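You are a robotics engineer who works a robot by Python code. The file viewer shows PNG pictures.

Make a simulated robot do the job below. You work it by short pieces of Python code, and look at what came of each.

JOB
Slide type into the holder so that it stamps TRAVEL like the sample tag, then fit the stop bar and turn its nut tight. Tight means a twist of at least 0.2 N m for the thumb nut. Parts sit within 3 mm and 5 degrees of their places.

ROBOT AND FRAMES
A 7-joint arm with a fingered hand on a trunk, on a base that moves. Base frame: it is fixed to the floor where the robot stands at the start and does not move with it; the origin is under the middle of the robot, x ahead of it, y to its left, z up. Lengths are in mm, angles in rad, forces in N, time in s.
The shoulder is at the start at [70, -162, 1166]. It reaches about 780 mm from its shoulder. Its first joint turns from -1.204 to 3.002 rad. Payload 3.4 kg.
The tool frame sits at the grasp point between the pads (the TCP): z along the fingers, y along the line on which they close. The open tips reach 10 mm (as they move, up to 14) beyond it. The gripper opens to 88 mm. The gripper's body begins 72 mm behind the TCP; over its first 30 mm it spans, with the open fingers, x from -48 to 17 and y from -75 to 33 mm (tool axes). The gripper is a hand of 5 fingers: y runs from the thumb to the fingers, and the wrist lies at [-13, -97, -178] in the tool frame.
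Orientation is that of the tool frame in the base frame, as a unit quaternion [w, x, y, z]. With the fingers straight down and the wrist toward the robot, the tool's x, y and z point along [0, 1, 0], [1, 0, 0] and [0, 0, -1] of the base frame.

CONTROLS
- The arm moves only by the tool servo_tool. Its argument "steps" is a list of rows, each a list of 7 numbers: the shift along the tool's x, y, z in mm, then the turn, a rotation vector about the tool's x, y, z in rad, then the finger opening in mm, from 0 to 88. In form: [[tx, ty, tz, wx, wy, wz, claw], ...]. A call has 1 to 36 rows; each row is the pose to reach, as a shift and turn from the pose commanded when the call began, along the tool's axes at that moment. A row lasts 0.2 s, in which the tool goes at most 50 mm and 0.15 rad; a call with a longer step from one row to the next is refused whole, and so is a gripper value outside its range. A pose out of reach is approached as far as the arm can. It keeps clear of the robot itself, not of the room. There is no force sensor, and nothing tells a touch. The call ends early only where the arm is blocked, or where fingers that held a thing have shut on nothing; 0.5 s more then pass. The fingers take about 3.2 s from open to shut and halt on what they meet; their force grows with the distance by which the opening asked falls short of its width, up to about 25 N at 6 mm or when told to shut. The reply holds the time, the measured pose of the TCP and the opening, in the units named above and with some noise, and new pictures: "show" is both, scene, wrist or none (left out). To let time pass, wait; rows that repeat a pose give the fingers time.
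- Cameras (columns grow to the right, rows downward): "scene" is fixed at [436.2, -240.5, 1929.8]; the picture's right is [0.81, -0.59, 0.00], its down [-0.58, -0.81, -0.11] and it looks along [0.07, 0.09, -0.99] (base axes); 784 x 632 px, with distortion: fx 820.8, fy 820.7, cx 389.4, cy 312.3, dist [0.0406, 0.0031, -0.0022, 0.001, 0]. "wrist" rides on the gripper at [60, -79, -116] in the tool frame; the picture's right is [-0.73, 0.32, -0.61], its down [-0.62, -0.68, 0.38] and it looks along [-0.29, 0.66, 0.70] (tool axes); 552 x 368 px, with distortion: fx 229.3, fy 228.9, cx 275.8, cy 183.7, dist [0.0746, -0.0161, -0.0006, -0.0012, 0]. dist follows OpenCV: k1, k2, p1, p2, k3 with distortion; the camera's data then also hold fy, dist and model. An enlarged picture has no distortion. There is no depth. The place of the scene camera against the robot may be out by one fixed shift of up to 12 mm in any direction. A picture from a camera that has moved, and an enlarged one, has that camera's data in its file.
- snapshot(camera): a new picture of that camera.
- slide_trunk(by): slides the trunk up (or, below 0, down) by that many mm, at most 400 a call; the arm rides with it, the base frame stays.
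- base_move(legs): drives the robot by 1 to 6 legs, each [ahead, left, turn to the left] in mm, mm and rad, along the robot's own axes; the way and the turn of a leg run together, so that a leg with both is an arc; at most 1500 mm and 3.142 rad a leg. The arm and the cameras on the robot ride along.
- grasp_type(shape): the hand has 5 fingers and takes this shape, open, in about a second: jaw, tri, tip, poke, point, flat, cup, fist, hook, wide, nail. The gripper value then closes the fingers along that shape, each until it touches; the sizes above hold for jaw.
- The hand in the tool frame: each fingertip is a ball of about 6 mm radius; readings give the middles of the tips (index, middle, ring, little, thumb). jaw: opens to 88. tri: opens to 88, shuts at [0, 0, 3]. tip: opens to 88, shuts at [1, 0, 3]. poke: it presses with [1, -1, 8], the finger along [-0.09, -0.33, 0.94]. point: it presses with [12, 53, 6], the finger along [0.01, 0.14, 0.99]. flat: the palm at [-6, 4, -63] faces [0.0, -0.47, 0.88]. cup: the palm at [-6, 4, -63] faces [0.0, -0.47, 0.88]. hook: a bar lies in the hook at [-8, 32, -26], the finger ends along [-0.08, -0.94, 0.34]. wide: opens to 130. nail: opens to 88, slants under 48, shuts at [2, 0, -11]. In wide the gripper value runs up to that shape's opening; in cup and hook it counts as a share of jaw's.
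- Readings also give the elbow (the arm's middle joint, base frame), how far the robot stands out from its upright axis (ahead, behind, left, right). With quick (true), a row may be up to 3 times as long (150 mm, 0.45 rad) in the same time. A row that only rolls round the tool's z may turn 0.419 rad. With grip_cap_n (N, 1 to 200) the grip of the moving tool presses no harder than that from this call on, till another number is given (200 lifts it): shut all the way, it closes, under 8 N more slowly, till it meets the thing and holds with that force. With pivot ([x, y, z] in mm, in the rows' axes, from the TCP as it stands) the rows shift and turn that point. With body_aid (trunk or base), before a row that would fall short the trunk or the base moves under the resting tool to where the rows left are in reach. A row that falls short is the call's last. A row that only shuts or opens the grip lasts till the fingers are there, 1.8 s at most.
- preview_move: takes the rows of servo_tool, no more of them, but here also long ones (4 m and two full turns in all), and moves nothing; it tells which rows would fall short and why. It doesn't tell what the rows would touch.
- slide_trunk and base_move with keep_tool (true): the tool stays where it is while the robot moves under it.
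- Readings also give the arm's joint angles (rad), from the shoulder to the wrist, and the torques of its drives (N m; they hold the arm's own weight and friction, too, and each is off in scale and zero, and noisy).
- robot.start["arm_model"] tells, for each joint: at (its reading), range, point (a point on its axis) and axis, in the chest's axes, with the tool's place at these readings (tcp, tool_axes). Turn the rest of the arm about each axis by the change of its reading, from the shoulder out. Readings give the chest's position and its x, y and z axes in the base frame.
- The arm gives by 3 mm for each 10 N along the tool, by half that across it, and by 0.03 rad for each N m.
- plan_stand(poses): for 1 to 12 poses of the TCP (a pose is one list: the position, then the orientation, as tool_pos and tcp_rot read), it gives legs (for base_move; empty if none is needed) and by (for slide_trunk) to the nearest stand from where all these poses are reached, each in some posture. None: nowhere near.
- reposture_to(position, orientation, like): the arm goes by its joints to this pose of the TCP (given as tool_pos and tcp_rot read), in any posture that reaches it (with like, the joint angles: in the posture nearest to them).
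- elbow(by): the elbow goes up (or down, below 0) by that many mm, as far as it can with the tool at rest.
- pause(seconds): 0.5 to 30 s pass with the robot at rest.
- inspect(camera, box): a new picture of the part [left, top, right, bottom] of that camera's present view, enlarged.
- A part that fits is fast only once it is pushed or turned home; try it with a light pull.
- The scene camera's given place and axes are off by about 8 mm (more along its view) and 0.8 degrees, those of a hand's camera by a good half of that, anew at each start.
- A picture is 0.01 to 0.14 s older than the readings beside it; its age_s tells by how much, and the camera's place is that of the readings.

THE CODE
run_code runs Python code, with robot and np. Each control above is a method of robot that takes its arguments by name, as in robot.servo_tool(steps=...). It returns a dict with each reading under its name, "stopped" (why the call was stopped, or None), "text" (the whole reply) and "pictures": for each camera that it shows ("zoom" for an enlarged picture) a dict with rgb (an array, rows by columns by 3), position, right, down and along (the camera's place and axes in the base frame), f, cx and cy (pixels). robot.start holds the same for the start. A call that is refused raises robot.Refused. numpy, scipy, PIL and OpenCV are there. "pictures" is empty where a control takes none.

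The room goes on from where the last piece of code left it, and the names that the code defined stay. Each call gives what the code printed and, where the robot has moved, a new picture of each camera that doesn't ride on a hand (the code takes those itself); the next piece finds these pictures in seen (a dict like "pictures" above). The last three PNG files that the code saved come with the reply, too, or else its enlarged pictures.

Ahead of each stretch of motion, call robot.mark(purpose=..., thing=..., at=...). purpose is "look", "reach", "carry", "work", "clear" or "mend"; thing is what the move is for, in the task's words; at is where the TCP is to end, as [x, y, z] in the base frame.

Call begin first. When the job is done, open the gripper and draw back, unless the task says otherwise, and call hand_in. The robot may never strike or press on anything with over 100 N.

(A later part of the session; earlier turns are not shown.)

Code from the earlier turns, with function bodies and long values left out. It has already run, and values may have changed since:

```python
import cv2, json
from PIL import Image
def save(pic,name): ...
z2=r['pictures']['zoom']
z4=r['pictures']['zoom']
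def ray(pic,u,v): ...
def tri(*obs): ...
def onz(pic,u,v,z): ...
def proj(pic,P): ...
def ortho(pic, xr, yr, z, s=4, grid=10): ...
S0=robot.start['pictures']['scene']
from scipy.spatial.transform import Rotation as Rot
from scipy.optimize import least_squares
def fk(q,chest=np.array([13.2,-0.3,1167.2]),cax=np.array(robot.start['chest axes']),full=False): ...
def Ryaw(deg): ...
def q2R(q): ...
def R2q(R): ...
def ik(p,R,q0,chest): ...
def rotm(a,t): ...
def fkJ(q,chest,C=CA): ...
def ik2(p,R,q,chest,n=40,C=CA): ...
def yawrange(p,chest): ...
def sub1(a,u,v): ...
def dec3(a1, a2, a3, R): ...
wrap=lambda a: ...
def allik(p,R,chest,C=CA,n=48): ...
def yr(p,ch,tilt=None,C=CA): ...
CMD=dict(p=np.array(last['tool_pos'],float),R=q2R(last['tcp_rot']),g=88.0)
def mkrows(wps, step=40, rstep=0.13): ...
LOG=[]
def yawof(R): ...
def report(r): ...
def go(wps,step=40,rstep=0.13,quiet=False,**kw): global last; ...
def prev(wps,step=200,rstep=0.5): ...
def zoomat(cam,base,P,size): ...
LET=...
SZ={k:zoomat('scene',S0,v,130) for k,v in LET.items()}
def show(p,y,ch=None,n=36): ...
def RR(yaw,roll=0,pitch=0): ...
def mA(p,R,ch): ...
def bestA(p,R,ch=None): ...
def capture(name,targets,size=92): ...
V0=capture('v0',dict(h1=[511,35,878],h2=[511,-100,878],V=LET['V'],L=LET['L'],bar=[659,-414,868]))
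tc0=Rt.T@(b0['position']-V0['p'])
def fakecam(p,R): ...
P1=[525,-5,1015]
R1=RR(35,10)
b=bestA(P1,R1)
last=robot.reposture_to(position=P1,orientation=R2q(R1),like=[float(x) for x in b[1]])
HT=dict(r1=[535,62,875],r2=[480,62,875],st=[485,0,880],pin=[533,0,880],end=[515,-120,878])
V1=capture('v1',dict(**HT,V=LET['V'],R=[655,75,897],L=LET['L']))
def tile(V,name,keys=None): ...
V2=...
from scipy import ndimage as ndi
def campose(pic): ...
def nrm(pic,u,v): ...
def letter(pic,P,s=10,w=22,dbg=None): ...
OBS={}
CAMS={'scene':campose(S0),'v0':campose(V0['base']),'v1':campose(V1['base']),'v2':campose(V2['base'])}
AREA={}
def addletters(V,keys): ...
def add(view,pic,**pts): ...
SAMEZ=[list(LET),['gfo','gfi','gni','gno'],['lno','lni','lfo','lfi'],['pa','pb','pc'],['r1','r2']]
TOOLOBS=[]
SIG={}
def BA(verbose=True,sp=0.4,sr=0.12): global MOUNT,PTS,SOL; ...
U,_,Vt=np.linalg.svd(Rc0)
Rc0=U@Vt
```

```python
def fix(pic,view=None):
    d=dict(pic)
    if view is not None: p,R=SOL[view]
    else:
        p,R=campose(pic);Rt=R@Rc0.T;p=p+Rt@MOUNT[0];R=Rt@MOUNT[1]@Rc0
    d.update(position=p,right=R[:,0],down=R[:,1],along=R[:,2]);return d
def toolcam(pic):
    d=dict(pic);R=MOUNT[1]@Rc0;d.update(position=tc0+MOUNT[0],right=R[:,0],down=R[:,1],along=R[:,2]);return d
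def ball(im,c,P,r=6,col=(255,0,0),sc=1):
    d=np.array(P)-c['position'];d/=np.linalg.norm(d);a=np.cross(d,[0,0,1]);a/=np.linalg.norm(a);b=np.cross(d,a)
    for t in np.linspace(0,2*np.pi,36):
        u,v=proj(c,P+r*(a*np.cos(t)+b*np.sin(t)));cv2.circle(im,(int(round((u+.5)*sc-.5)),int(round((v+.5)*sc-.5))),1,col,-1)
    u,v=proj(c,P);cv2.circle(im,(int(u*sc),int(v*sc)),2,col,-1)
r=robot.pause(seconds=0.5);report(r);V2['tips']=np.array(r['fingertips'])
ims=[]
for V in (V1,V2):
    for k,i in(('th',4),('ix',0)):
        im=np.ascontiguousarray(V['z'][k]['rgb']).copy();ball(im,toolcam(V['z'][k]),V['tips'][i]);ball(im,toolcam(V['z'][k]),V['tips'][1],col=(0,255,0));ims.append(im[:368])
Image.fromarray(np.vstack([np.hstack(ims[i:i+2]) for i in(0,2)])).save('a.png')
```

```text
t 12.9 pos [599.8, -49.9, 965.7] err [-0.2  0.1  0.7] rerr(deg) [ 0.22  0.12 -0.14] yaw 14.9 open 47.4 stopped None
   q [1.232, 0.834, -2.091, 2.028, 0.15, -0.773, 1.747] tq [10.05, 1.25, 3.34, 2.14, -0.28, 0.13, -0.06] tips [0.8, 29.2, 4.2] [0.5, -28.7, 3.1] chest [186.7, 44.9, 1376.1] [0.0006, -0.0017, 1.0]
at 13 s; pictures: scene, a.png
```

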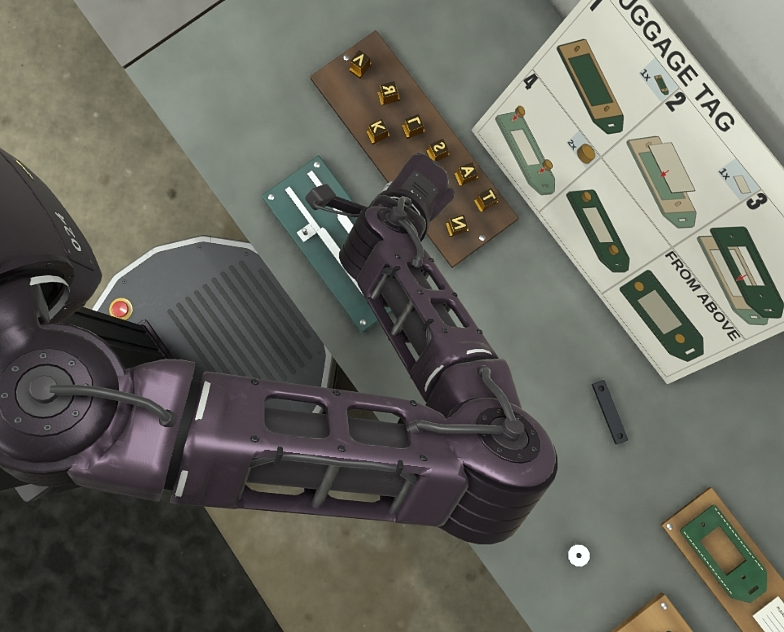

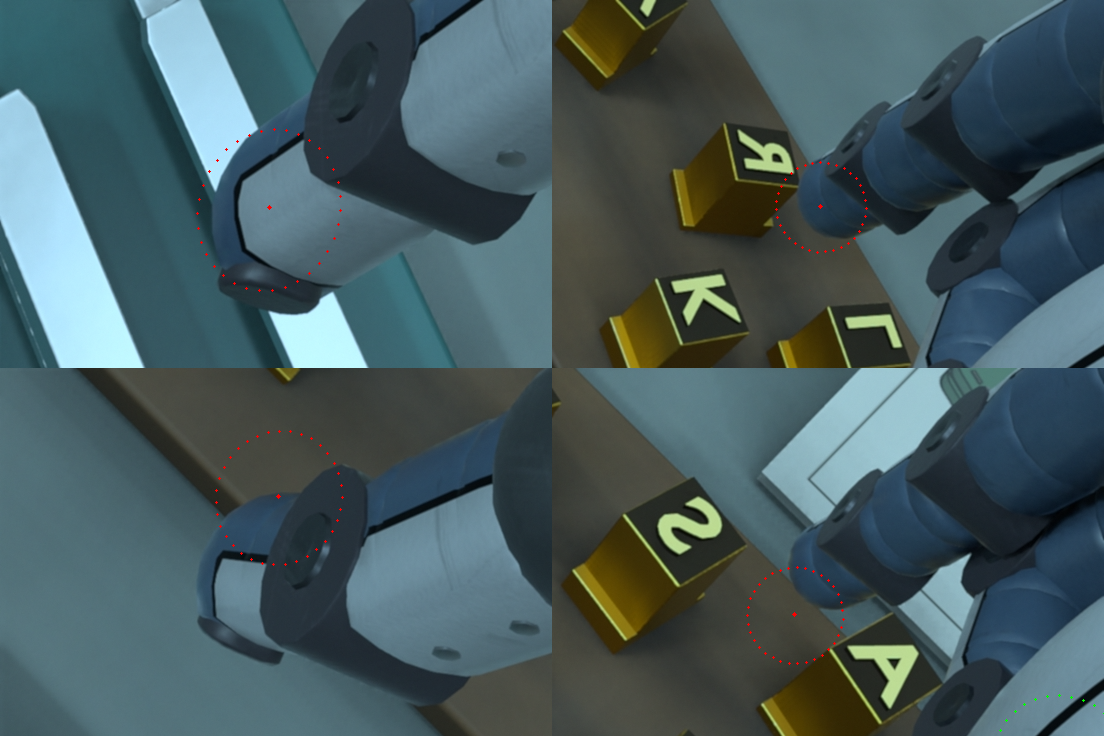

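```python
last=r;print(r['text']);print(LOG[-1][1]['text'])
def tipsw(): return dict(th=np.array(last['tool_pos'])+q2R(last['tcp_rot'])@last['fingertips'][4],ix=np.array(last['tool_pos'])+q2R(last['tcp_rot'])@last['fingertips'][0])
V2['tips']=np.array(LOG[-1][1]['fingertips'])
V2b=capture('v2b',tipsw())
ims=[]
for V in (V2,V2b):
    for k,i in(('th',4),('ix',0)):
        im=np.ascontiguousarray(V['z'][k]['rgb']).copy();ball(im,toolcam(V['z'][k]),V['tips'][i],r=5.3);ims.append(im[:368])
Image.fromarray(np.vstack([np.hstack(ims[i:i+2]) for i in(0,2)])).save('a.png')
```

```text
time: 12.9
tool_pos: [599.8, -49.9, 965.7]
tcp_rot: [-0.071, 0.607, 0.789, 0.054]
opening: 47.4
shape: tip
fingertips: [[0.8, 29.2, 4.2], [-7.9, -2.8, -40.1], [-20.7, -5.6, -45.8], [-31.1, -7.0, -51.5], [0.5, -28.7, 3.1]]
joint angles: [1.232, 0.834, -2.091, 2.028, 0.15, -0.773, 1.747]
joint torques: [10.05, 1.25, 3.34, 2.14, -0.28, 0.13, -0.06]
elbow: [462.4, -324.5, 1285.9]
trunk travel left (down, up): [-863.0, 77.0]
robot x, y, heading: [188.5, 46.4, -0.004]
stands out: [458.0, 261.0, 261.0, 448.0]
chest position: [186.7, 44.9, 1376.1]
chest axes: [[1.0, -0.0016, -0.0006], [0.0016, 1.0, 0.0017], [0.0006, -0.0017, 1.0]]
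time: 11.8
tool_pos: [600.3, -49.9, 965.5]
tcp_rot: [-0.072, 0.607, 0.789, 0.053]
opening: 71.5
shape: tip
fingertips: [[0.1, 37.3, 4.7], [-7.9, -2.8, -40.1], [-20.7, -5.6, -45.8], [-31.1, -7.0, -51.5], [-0.7, -36.3, 3.0]]
joint angles: [1.234, 0.834, -2.091, 2.026, 0.154, -0.771, 1.745]
joint torques: [9.3, 1.36, 3.46, 2.28, -0.35, 0.07, -0.02]
elbow: [467.4, -324.7, 1289.8]
joints allow a turn about the tool's z of: [1.745, -5.76]
trunk travel left (down, up): [-863.0, 77.0]
robot x, y, heading: [188.5, 46.4, -0.004]
stands out: [458.0, 261.0, 261.0, 448.0]
chest position: [187.0, 44.9, 1376.1]
chest axes: [[1.0, -0.0016, -0.0008], [0.0016, 1.0, 0.0017], [0.0008, -0.0017, 1.0]]
at 13 s; pictures: a.png
```

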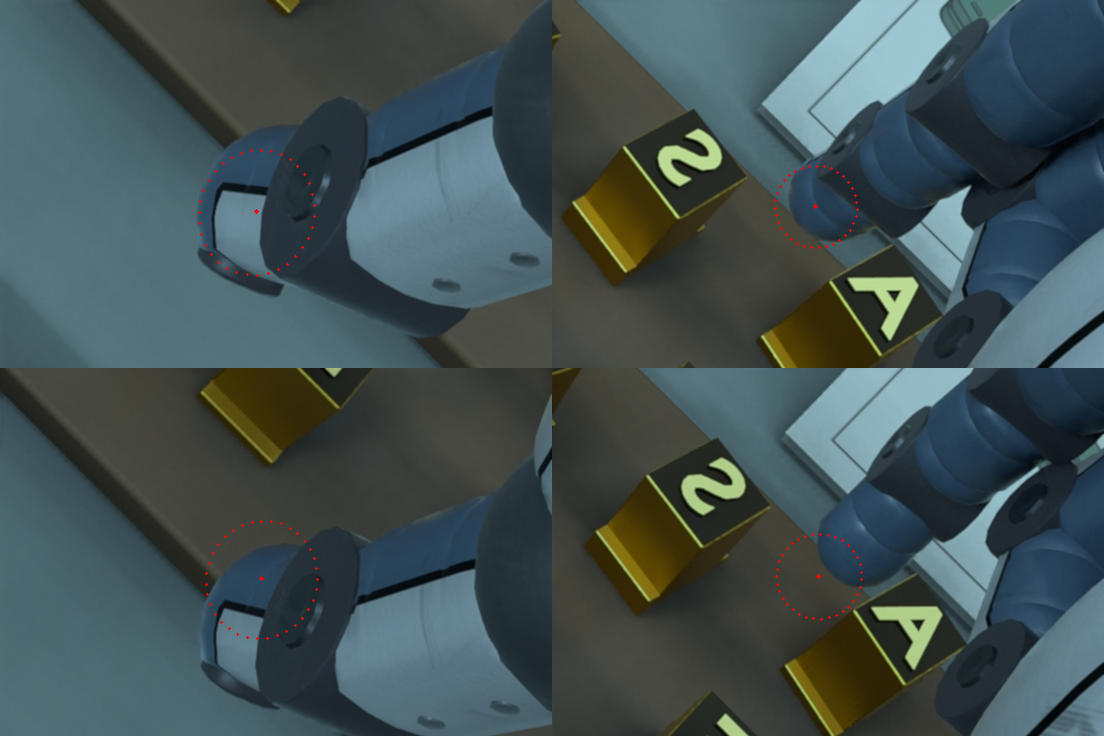

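```python
def up(pic,box,sc=3):
    l,t,r_,b=box;d=dict(pic);im=pic['rgb'][t:b,l:r_];d['rgb']=cv2.resize(im,None,fx=sc,fy=sc,interpolation=cv2.INTER_CUBIC)
    d['f']=pic['f']*sc;d['cx']=(pic['cx']-l+.5)*sc-.5;d['cy']=(pic['cy']-t+.5)*sc-.5;return d
def around(pic,P,hw=110,sc=2.5):
    u,v=proj(pic,P);H,W=pic['rgb'].shape[:2];u=int(np.clip(u,hw,W-hw));v=int(np.clip(v,hw,H-hw));return up(pic,(u-hw,v-hw,u+hw,v+hw),sc)
PK=PTS['K']-[0,0,13]
k1=around(fix(SZ['K'],'scene'),PK);k2=around(fix(V1['z']['L'],'v1'),PK);k3=around(fix(V2['z']['K'],'v2'),PK)
save(k1,'a.png');save(k2,'b.png');save(k3,'c.png')
```

```text
at 13 s; pictures: a.png, b.png, c.png
```

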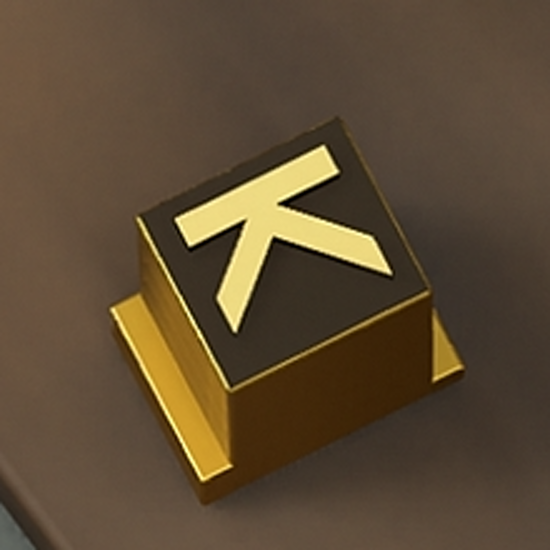

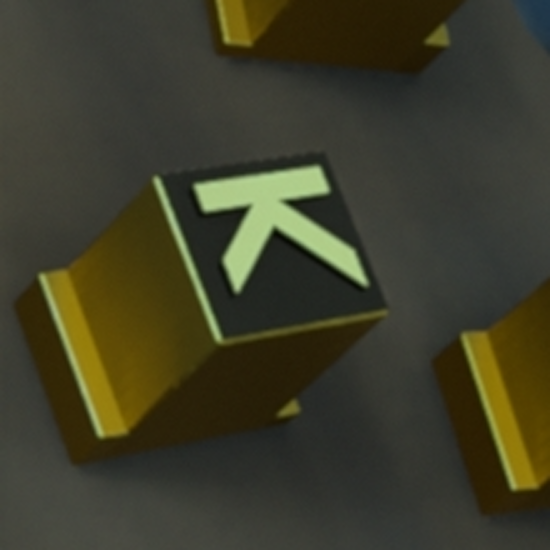

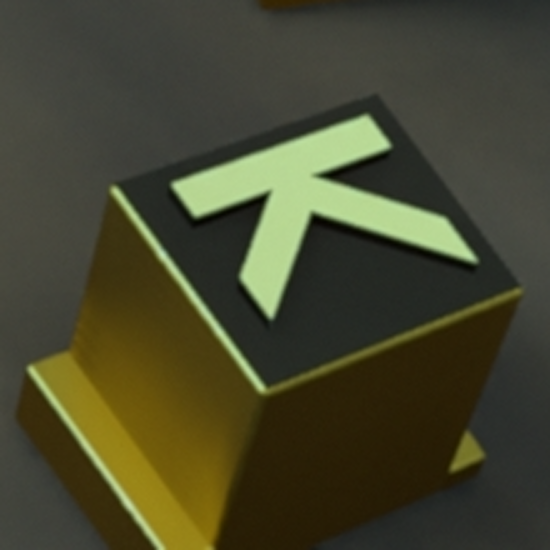

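```python
c={}
c['t-+']=tri((k1,136,215),(k2,155,177),(k3,110,185))
c['t--']=tri((k1,230,391),(k2,221,346),(k3,265,396))
c['t+-']=tri((k1,431,291),(k2,388,314),(k3,522,292))
c['t++']=tri((k1,338,116),(k2,325,151),(k3,376,94))
c['f-+']=tri((k1,109,309),(k2,39,274),(k3,26,368))
c['f--']=tri((k1,201,482),(k2,99,439))
c['f+-']=tri((k1,464,368),(k2,301,413),(k3,486,459))
c['b--']=tri((k1,204,505),(k2,73,464))
c['b-+']=tri((k2,14,302),(k3,15,418))
for k,v in c.items():print(k,v)
for a,b in [('t-+','t--'),('t--','t+-'),('t+-','t++'),('t++','t-+'),('f-+','f--'),('f--','f+-')]:print(a,b,np.linalg.norm(c[a][0]-c[b][0]))
h1=around(fix(V0['z']['h1'],'v0'),[497,-5,868],hw=80,sc=4);save(h1,'a.png')
h2=around(fix(V1['z']['pin'],'v1'),[533,-8,870],hw=110,sc=3);save(h2,'b.png')
h3=around(fix(V1['z']['st'],'v1'),[488,-8,870],hw=130,sc=3);save(h3,'c.png')
```

```text
t-+ (array([628. ,  61.6, 886.7]), [0.1, 0.2, 0.1])
t-- (array([625.3,  44.1, 886.5]), [0.2, 0.2, 0.1])
t+- (array([644.6,  41.1, 886.5]), [0.1, 0.1, 0.0])
t++ (array([647.2,  58.3, 887.1]), [0.0, 0.0, 0.0])
f-+ (array([624.7,  62.1, 866.8]), [0.0, 0.1, 0.0])
f-- (array([622.1,  44.7, 866.3]), [0.0, 0.0])
f+- (array([647.5,  40.3, 862.7]), [0.0, 0.1, 0.1])
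b-- (array([622.1,  44.6, 860.2]), [0.1, 0.1])
b-+ (array([624.7,  62. , 860.5]), [0.1, 0.1])
t-+ t-- 17.70819019549994
t-- t+- 19.53176899310461
t+- t++ 17.405746177627663
t++ t-+ 19.48563573507423
f-+ f-- 17.6002840886163
f-- f+- 26.02844597743012
at 13 s; pictures: a.png, b.png, c.png
```

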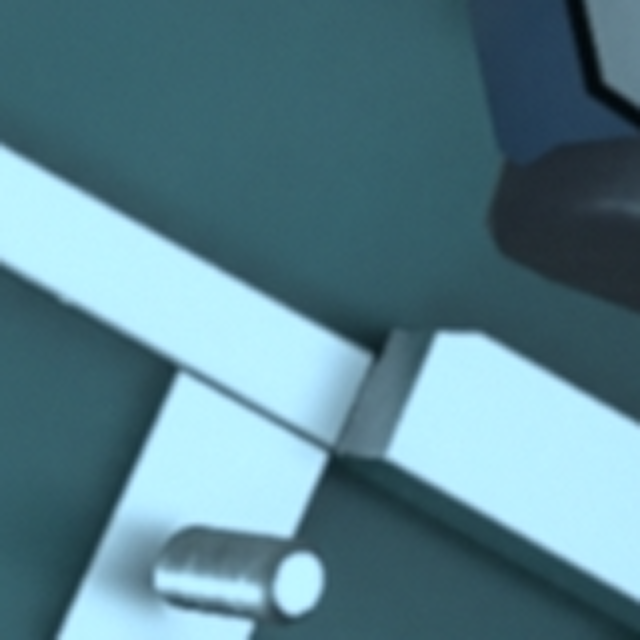

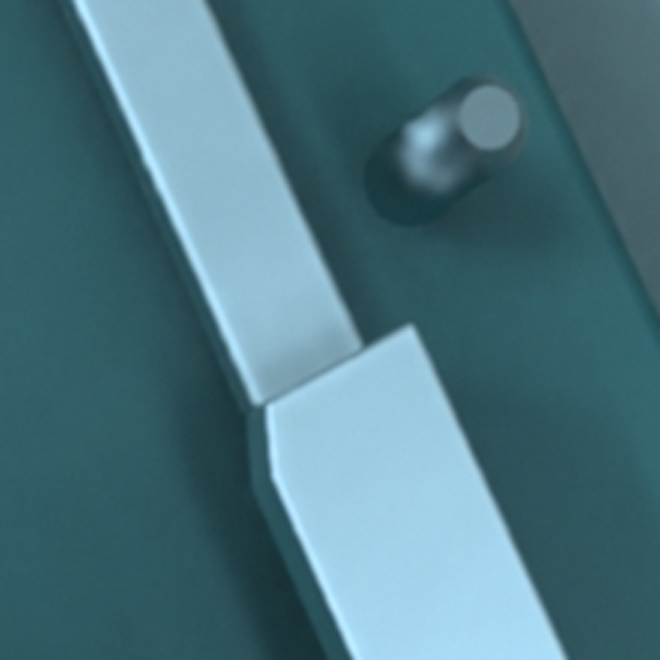

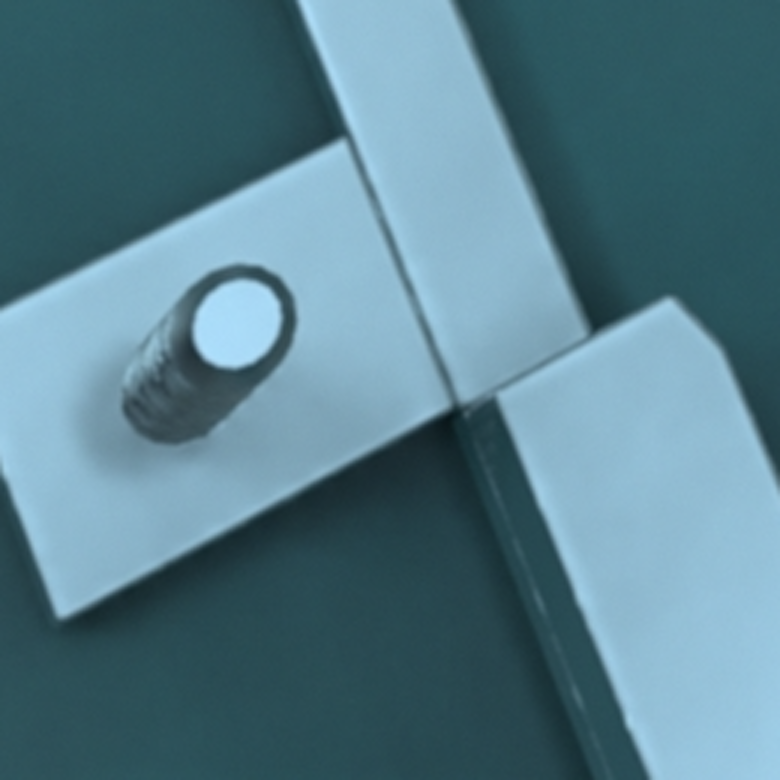

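```python
for z in (875.5,873,871,869,867.5,864.2):print(z,'near lip',proj(h1,[501.6,-10.2,z]).round(),'far lip',proj(h2,[524.3,-14.2,z]).round(),'guide',proj(h2,[528.2,5,z]).round(),'pin',proj(h2,[543.8,-1.5,z]).round())
from scipy.optimize import minimize
def projN(pic,P):
    q=np.asarray(P,float)-pic['position'];z=q@pic['along'];return np.stack([pic['cx']+pic['f']*(q@pic['right'])/z,pic['cy']+pic['f']*(q@pic['down'])/z],-1)
def Rz(d):return Rot.from_euler('z',d,degrees=True).as_matrix()
tt=np.linspace(-1,1,30)[:,None]
EDG=np.vstack([[-9.6,0,0]+tt*[0,8,0],[0,-8.6,0]+tt*[9,0,0]])
def fittop(pic,P,yaw):
    g=ndi.gaussian_filter(pic['rgb'][...,1].astype(float),0.8)-ndi.gaussian_filter(pic['rgb'][...,1].astype(float),2.5)
    def sc(x):
        uv=projN(pic,EDG@Rz(x[2]).T+[x[0],x[1],P[2]]);return -np.minimum(ndi.map_coordinates(g,[uv[:,1],uv[:,0]],order=1),25).mean()
    c=[(sc([P[0]+a,P[1]+b,yaw+d]),P[0]+a,P[1]+b,yaw+d) for a in np.arange(-4,4.1,.4) for b in np.arange(-4,4.1,.4) for d in range(-6,7,2)]
    s=minimize(sc,min(c)[1:],method='Nelder-Mead',options=dict(initial_simplex=np.array(min(c)[1:])+np.vstack([np.zeros(3),np.diag([.2,.2,1])])));return s.x,s.fun
def typelines(flip=False):
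    L=[];a,b,H=10,9,26;fn,ff=(6,3) if flip else (3,6)
    prof=[(-13,0),(-13,fn),(-10,fn),(-10,H),(10,H),(10,ff),(13,ff),(13,0)]
    for i,(x,z) in enumerate(prof):
        x2,z2=prof[(i+1)%8];L+=[([x,-b,z],[x,b,z]),([x,-b,z],[x2,-b,z2]),([x,b,z],[x2,b,z2])]
    return np.array(L,float)
def draw(pic,L,col=(255,0,0),im=None):
    im=np.ascontiguousarray(pic['rgb']).copy() if im is None else im
    for a,b in projN(pic,L):cv2.line(im,tuple((a*16).astype(int).tolist()),tuple((b*16).astype(int).tolist()),col,1,cv2.LINE_AA,4)
    return im
Y0=dict(T=-3,R=-22,A=-12,V=17,E=0,L=-12,K=-9,N=-16,S=-10)
TY={};ims=[]
def fitall():
    zt=PTS['K'][2]-2.0
    for k in 'TRAVELKNS':
        pic=fix(SZ[k],'scene');n=OBS['scene',k][0];P=onz(pic,pic['cx']+n[0]*pic['f'],pic['cy']+n[1]*pic['f'],zt+2);P[2]=zt
        x,s=fittop(pic,P,Y0[k]);TY[k]=np.array([x[0],x[1],zt-26.3,x[2]]);print(k,TY[k],round(s,1))
fitall()
for k in 'TRAVEL':
    pic=around(fix(SZ[k],'scene'),TY[k][:3]+[0,0,13],hw=90,sc=2);ims.append(draw(pic,typelines(k in'VL')@Rz(TY[k][3]).T+TY[k][:3]))
Image.fromarray(np.vstack([np.hstack(ims[i:i+3]) for i in(0,3)])).save('a.png')
```

```text
875.5 near lip [436. 335.] far lip [273. 483.] guide [197. 153.] pin [465. 136.]
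873 near lip [422. 334.] far lip [261. 490.] guide [186. 163.] pin [453. 145.]
871 near lip [412. 333.] far lip [251. 496.] guide [177. 171.] pin [443. 153.]
869 near lip [401. 332.] far lip [242. 502.] guide [169. 179.] pin [433. 160.]
867.5 near lip [393. 331.] far lip [235. 507.] guide [162. 184.] pin [426. 166.]
864.2 near lip [376. 330.] far lip [220. 517.] guide [148. 197.] pin [410. 178.]
T [ 696.403 -107.205  860.407   -7.268] -24.4
R [678.234  84.423 860.407 -20.889] -25.0
A [696.248 -64.062 860.407 -14.736] -24.7
V [671.507 139.247 860.407  17.243] -24.7
E [642.462 -51.955 860.407  -0.121] -24.4
L [678.26   28.885 860.407 -14.444] -25.0
K [636.072  51.284 860.407  -8.716] -25.0
N [ 645.342 -112.036  860.407  -18.06 ] -24.7
S [684.764 -16.92  860.407  -9.687] -25.0
at 13 s; pictures: a.png
```

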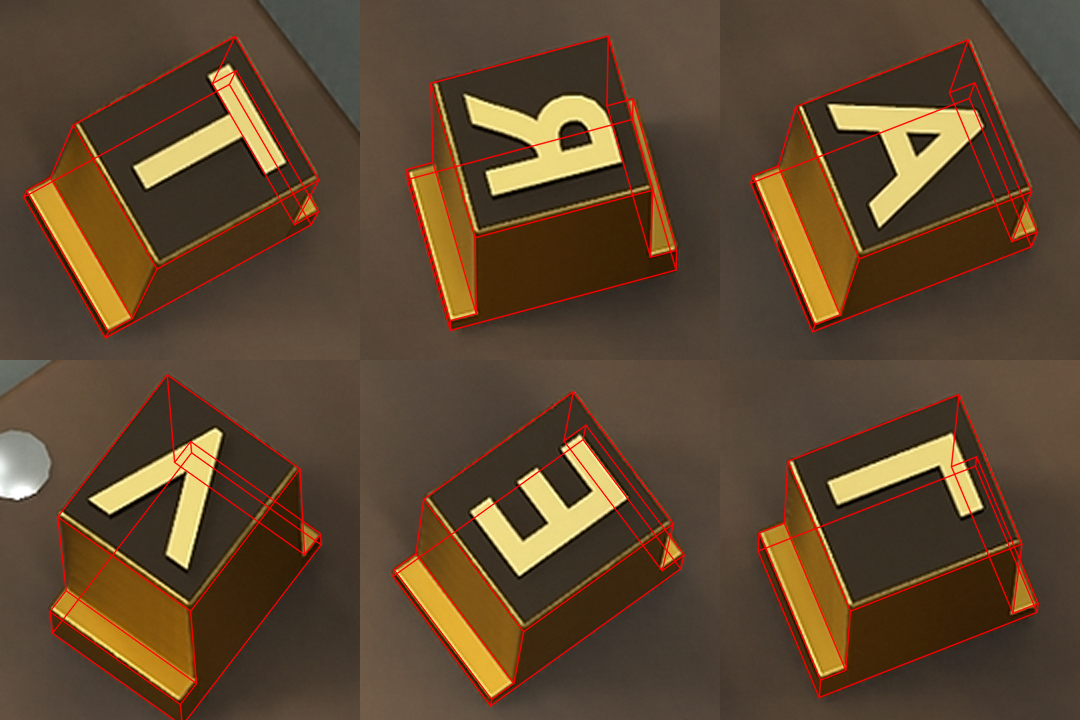

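```python
Sf=fix(S0,'scene');a=onz(Sf,472,131,853);b=onz(Sf,668,383,853);print(a,b)
o,d=ray(Sf,586,0);e=(b-a)/np.linalg.norm(b-a);t=((a-o)@e)/(d@e);print(o+t*d)
print(tri((fix(z2,'scene'),533,273),(fix(V2['z']['ix'],'v2'),206,112)))
h=fix(SZ['h2'],'scene');Image.fromarray(ortho(h,(480,550),(-150,-60),875.5,s=10,grid=5)).save('a.png')
h=fix(SZ['h1'],'scene');Image.fromarray(ortho(h,(465,555),(-30,70),875.5,s=10,grid=5)).save('b.png')
```

```text
[741.743 -17.94  853.   ] [ 743.182 -438.111  853.   ]
[ 872.01   -17.494 1058.345]
(array([742.2, -16.5, 851.2]), [0.6, 0.6])
at 13 s; pictures: a.png, b.png
```

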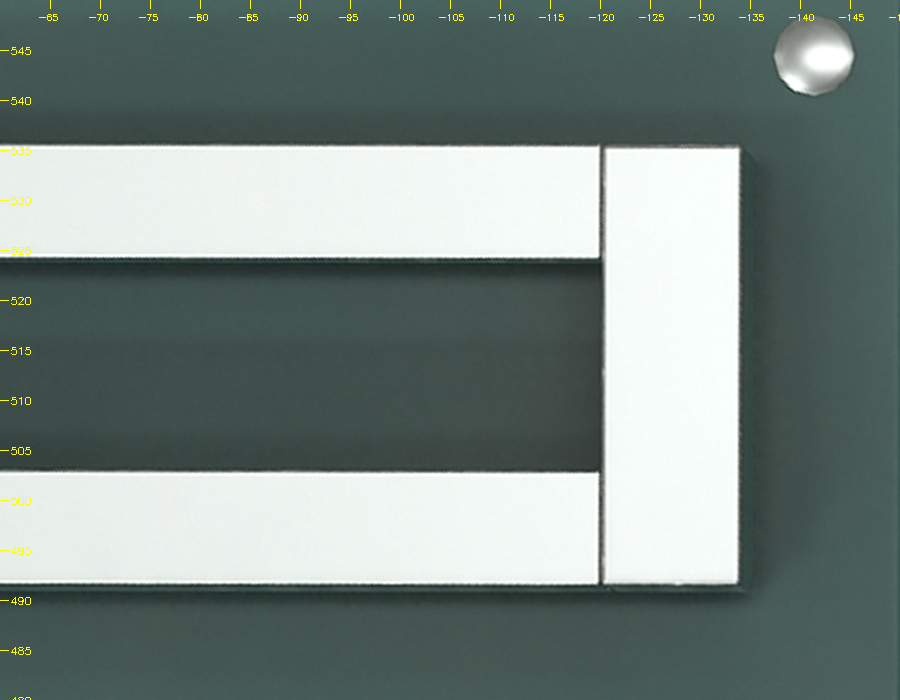

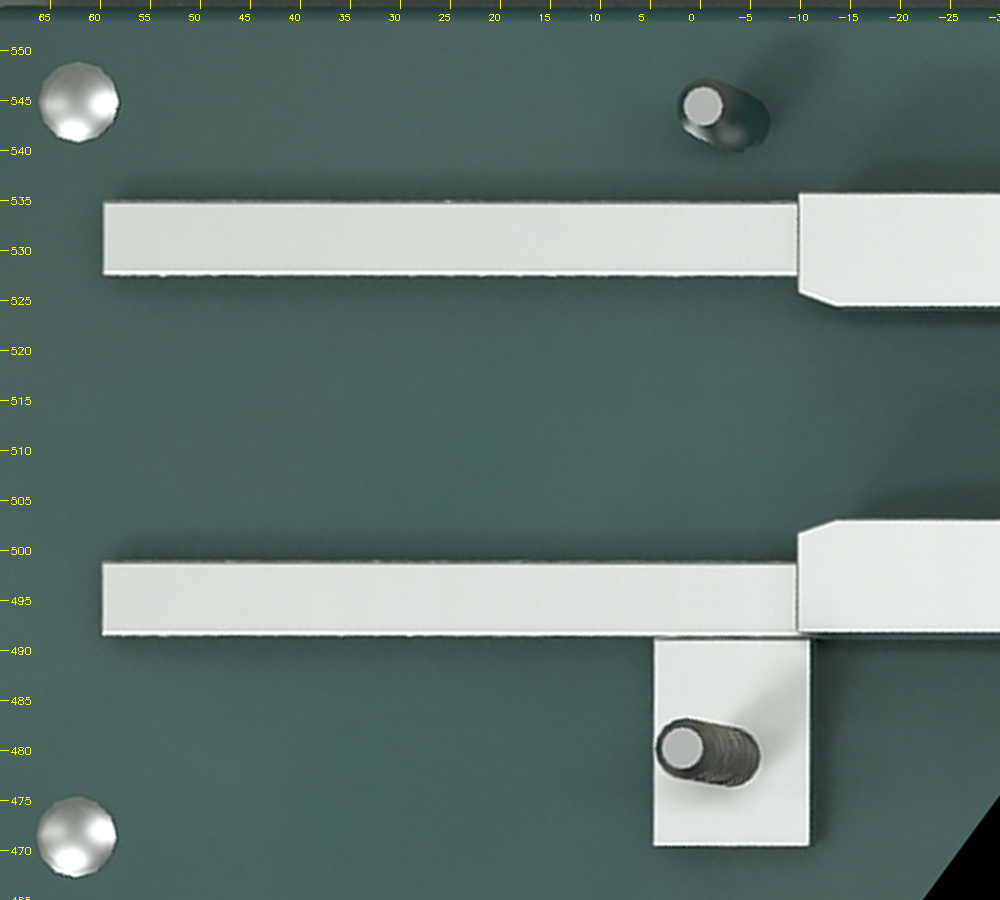

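```python
ROLL=10
def grasp_pose(k,h=20.0,roll=ROLL,tip=np.array([0.7,0,3.3])):
    R=RR(TY[k][3],roll);return TY[k][:3]+[0,0,h]-R@tip,R
pg,Rg=grasp_pose('T');print(pg)
robot.mark(purpose='reach',thing='type T',at=list(pg))
go([(CMD['p']*0.7+0.3*(pg+[0,0,35]),RR(8,10),42),(pg+[-6,4,32],Rg,42),(pg+[0,0,22],Rg,42,5)],step=20)
V3=capture('v3',dict(**{k:PTS.get(k,TY[k][:3]+[0,0,28]) for k in 'TAESLKN'},**tipsw()))
save(V3['base'],'a.png');tile(V3,'b.png',['T','A','th','ix'])
```

```text
[ 696.243 -108.457  883.535]
t 15.3 pos [696.7, -107.5, 904.1] err [ 0.5  1.  -1.4] rerr(deg) [-0.01 -0.1   0.1 ] yaw -7.2 open 41.1 stopped None
   q [1.114, 0.702, -1.995, 1.536, 0.215, -0.686, 1.939] tq [11.35, 1.53, 3.63, 0.71, -0.29, 0.03, -0.03] tips [-0.5, 26.7, 1.8] [0.1, -27.3, 1.9] chest [187.6, 46.2, 1376.3] [0.0009, -0.0016, 1.0]
   !! joints allow a turn about the tool's z of: [2.094, -1.745]
['T', 'A', 'th', 'ix']
at 15 s; pictures: scene, a.png, b.png
```

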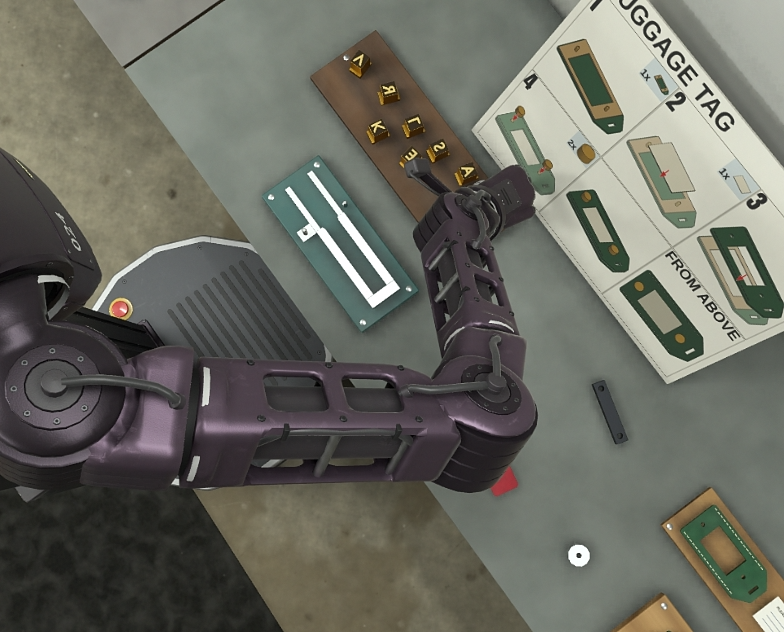

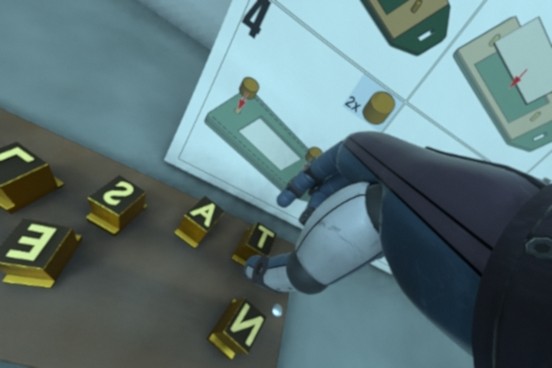

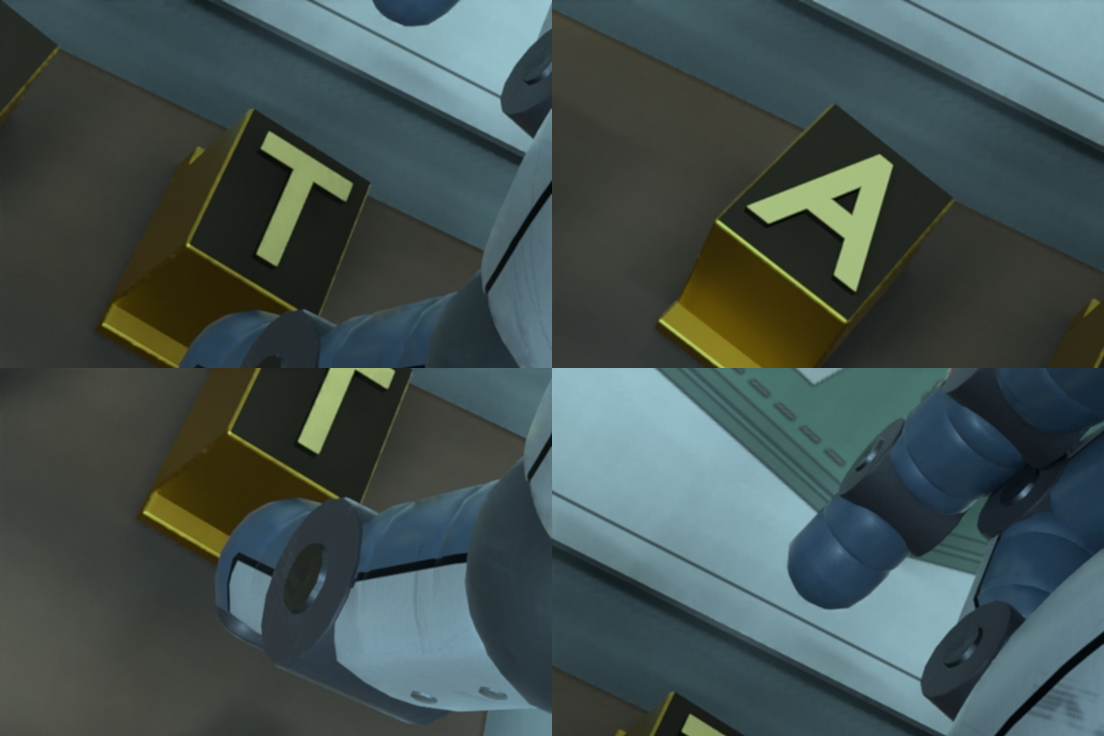

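```python
def addletters(V,keys,quiet=False):
    CAMS[V['name']]=campose(V['base'])
    for k in keys:
        zk=keys[k] if isinstance(keys,dict) else k
        if zk not in V['z']:continue
        P=PTS.get(k,TY[k][:3]+[0,0,28.3]);pic=fix(V['z'][zk])
        o=letter(pic,np.array(P,float),w=14)
        if not quiet:print(V['name'],k,None if o is None else ((o[1]-P).round(1),round(o[2]/AREA[k],2)))
        if o is not None and abs(o[2]/AREA[k]-1.03)<0.1:OBS[V['name'],k]=(o[0],1/pic['f'])
addletters(V3,'TAESLN')
BA()
ims=[]
for V in (V1,V3):
    for k,i in(('th',4),('ix',0)):
        im=np.ascontiguousarray(V['z'][k]['rgb']).copy();ball(im,toolcam(V['z'][k]),V['tips'][i],r=5.5);ims.append(im[:368])
Image.fromarray(np.vstack([np.hstack(ims[i:i+2]) for i in(0,2)])).save('a.png')
```

```text
v3 T (array([ 1.7, -1. ,  0. ]), np.float64(0.98))
v3 A (array([-0.7, -0.5,  0. ]), np.float64(1.03))
v3 E None
v3 S (array([-0.7, -0.1,  0. ]), np.float64(1.05))
v3 L (array([ 1.3, -0.8,  0. ]), np.float64(0.76))
v3 N (array([-1.1, -1. ,  0. ]), np.float64(1.03))
cost 8.429221808665183 212 mount [ 2.233 -1.312 -0.186] [-0.465  0.085 -0.194] sd [1.482 1.521 2.82 ] [0.181 0.136 0.305]
scene [-1.549 -0.754 -6.578] [-0.149 -0.043 -0.608]
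v0 [ 0.322 -0.005 -1.805] [0.011 0.043 0.03 ]
v1 [0.084 0.062 0.165] [ 0.015 -0.088 -0.024]
v2 [-0.245 -0.16   0.138] [0.028 0.059 0.034]
v3 [ 0.143  0.097 -0.231] [-0.01  -0.011 -0.01 ]
T [ 697.1 -106.9  890.1] [1.6 1.5 3. ]; A [694.1 -63.5 890.1] [1.7 1.5 3. ]; S [683.6 -16.6 890.1] [1.9 1.6 3. ]; L [679.2  30.2 890.1] [2.1 1.7 3. ]; R [676.8  82.7 890.1] [2.3 1.8 3. ]; V [669.6 138.7 890.1] [2.5 1.9 3. ]; K [635.6  53.1 890.1] [2.1 1.6 3. ]; E [641.2 -52.2 890.1] [1.6 1.4 3. ]; N [ 643.9 -111.4  890.1] [1.4 1.3 3. ]; r1 [545.3  65.4 865.5] [2.1 1.6 3. ]; r2 [471.3  65.7 865.6] [2.  1.6 3. ]; gfo [535.1  62.  868.2] [2.  1.5 3. ]; gfi [527.7  61.9 868.2] [2.  1.5 3. ]; gni [498.7  62.1 868.2] [2.  1.5 3. ]; gno [491.6  62.2 868.2] [2.  1.5 3. ]; st [479.2  -0.7 889.4] [1.7 1.4 3.1]; pin [543.1  -1.1 881.2] [1.7 1.4 3.2]; pa [470.2   6.8 868.4] [1.7 1.4 3.1]; pb [470.3  -8.7 868.4] [1.6 1.4 3.1]; pc [490.9   6.7 868.4] [1.7 1.4 3.1]; lno [491.1  -9.7 876.4] [1.6 1.3 3. ]; lni [501.1  -9.7 876.5] [1.7 1.3 3. ]; lfo [534.9  -9.8 876.5] [1.7 1.3 3. ]; lfi [525.1  -9.7 876.5] [1.7 1.3 3. ]; 
big []
tool []
at 15 s; pictures: a.png
```

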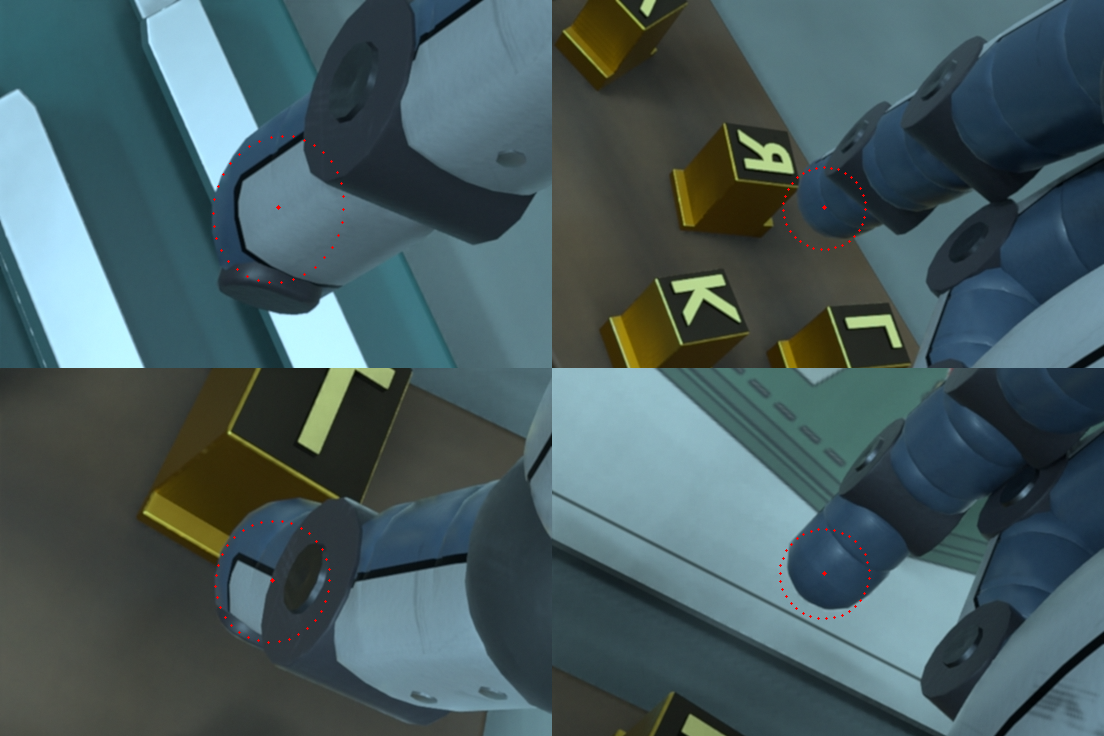

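```python
TOOLOBS[:]=[(nrm(V1['z']['th'],288,203),V1['tips'][4],1.0),(nrm(V1['z']['ix'],284,199),V1['tips'][0],1.5),(nrm(V3['z']['th'],283,207),V3['tips'][4],1.0),(nrm(V3['z']['ix'],280,196),V3['tips'][0],1.5)]
BA(False);print(MOUNT[0],{k:PTS[k].round(1) for k in['T','lni','lfi','st','gni']});fitall()
pg,Rg=grasp_pose('T',h=20,tip=np.array([0.3,0,2.5]));print(pg)
robot.mark(purpose='reach',thing='type T',at=list(pg))
go([(pg+[-0.4,-0.8,1.0],Rg,36,6)])
go([(CMD['p'],None,0)],grip_cap_n=12)
V4=capture('v4',dict(**{k:PTS[k] for k in 'TASN'},**tipsw()))
save(V4['base'],'a.png');tile(V4,'b.png',['T','th'])
```

```text
[ 2.016 -1.631  1.461] {'T': array([ 696.8, -106.7,  888.5]), 'lni': array([500.7,  -9.7, 874.9]), 'lfi': array([524.7,  -9.7, 874.9]), 'st': array([478.8,  -0.8, 887.8]), 'gni': array([498.3,  62.1, 866.6])}
T [ 694.49  -106.471  860.141   -7.275] -24.4
R [676.596  84.43  860.141 -20.602] -25.0
A [694.409 -63.514 860.141 -14.832] -24.7
V [669.959 139.008 860.141  17.222] -24.7
E [640.832 -51.43  860.141  -0.086] -24.4
L [676.606  29.035 860.141 -14.93 ] -25.0
K [634.701  51.359 860.141  -8.961] -25.0
N [ 643.651 -111.257  860.141  -18.162] -24.7
S [683.056 -16.567 860.141  -9.607] -25.0
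[ 694.398 -107.194  882.551]
t 16.6 pos [693.2, -106.6, 883.2] err [-0.8  1.4 -0.4] rerr(deg) [-0.01 -0.1   0.1 ] yaw -7.2 open 34.7 stopped None
   q [1.051, 0.674, -1.97, 1.461, 0.166, -0.653, 1.96] tq [11.77, 2.22, 3.2, 1.27, -0.29, -0.1, -0.04] tips [-0.5, 22.9, 3.0] [-0.1, -24.7, 2.3] chest [187.3, 46.1, 1376.3] [0.0007, -0.0017, 1.0]
   !! joints allow a turn about the tool's z of: [2.094, -1.745]
t 18.3 pos [694.2, -107.1, 883.8] err [0.2 0.9 0.2] rerr(deg) [ 0.07 -0.19  0.1 ] yaw -7.2 open 15.3 stopped None
   q [1.051, 0.674, -1.97, 1.457, 0.166, -0.651, 1.96] tq [11.32, 1.9, 3.41, 0.63, -0.3, 0.07, -0.03] tips [2.3, 11.9, 2.4] [0.6, -14.9, 2.4] chest [187.4, 46.1, 1376.3] [0.0008, -0.0017, 1.0]
   !! joints allow a turn about the tool's z of: [2.094, -1.745]
['T', 'th']
at 18 s; pictures: scene, a.png, b.png
```

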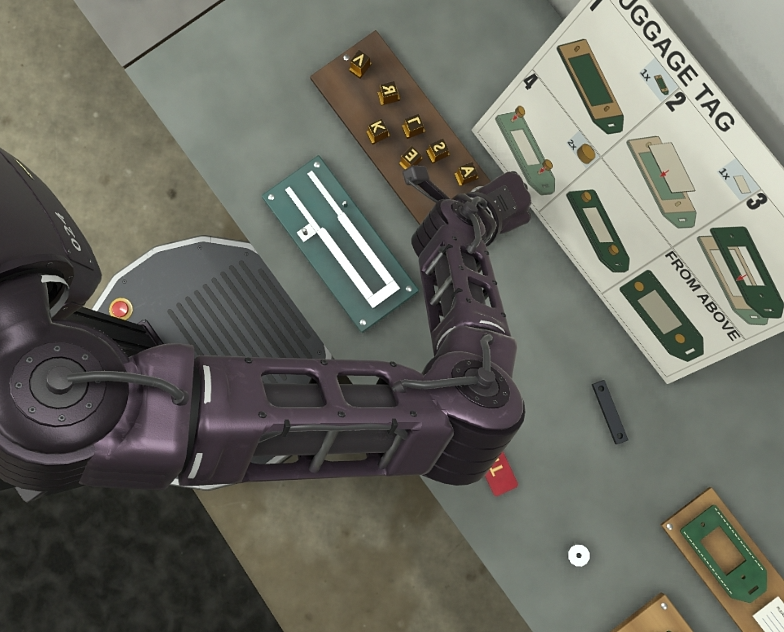

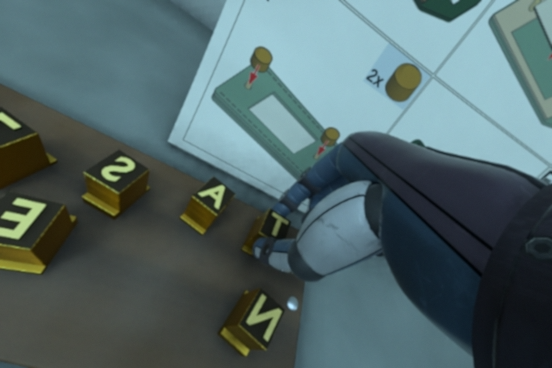

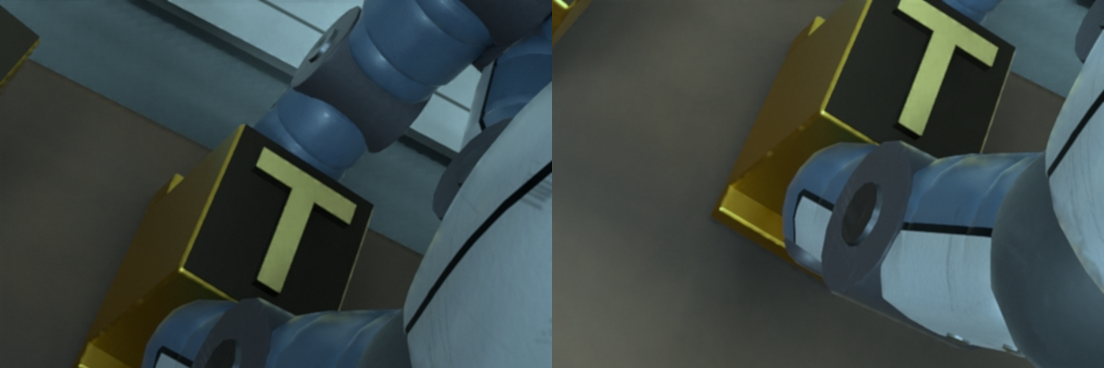

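```python
addletters(V4,'ASN');BA(False);print(MOUNT[0],SOL['v4'][0]-fix(V4['base'])['position'],PTS['T'])
zt=zoomat('wrist',fix(V4['base']),TY['T'][:3]+[0,0,15],92);V4['z']['held']=zt
pic=up(fix(zt,'v4'),(100,0,468,368),2.5)
Image.fromarray(draw(pic,typelines()@Rz(TY['T'][3]).T+TY['T'][:3])).save('a.png');save(pic,'b.png')
```

```text
v4 A (array([-0.4, -0.2,  0. ]), np.float64(1.02))
v4 S (array([-0.4, -0.2,  0. ]), np.float64(1.03))
v4 N (array([-0.4, -0.4,  0. ]), np.float64(1.0))
[ 2.133 -1.626  1.36 ] [ 0.26   0.167 -0.069] [ 696.514 -106.69   888.731]
at 18 s; pictures: a.png, b.png
```

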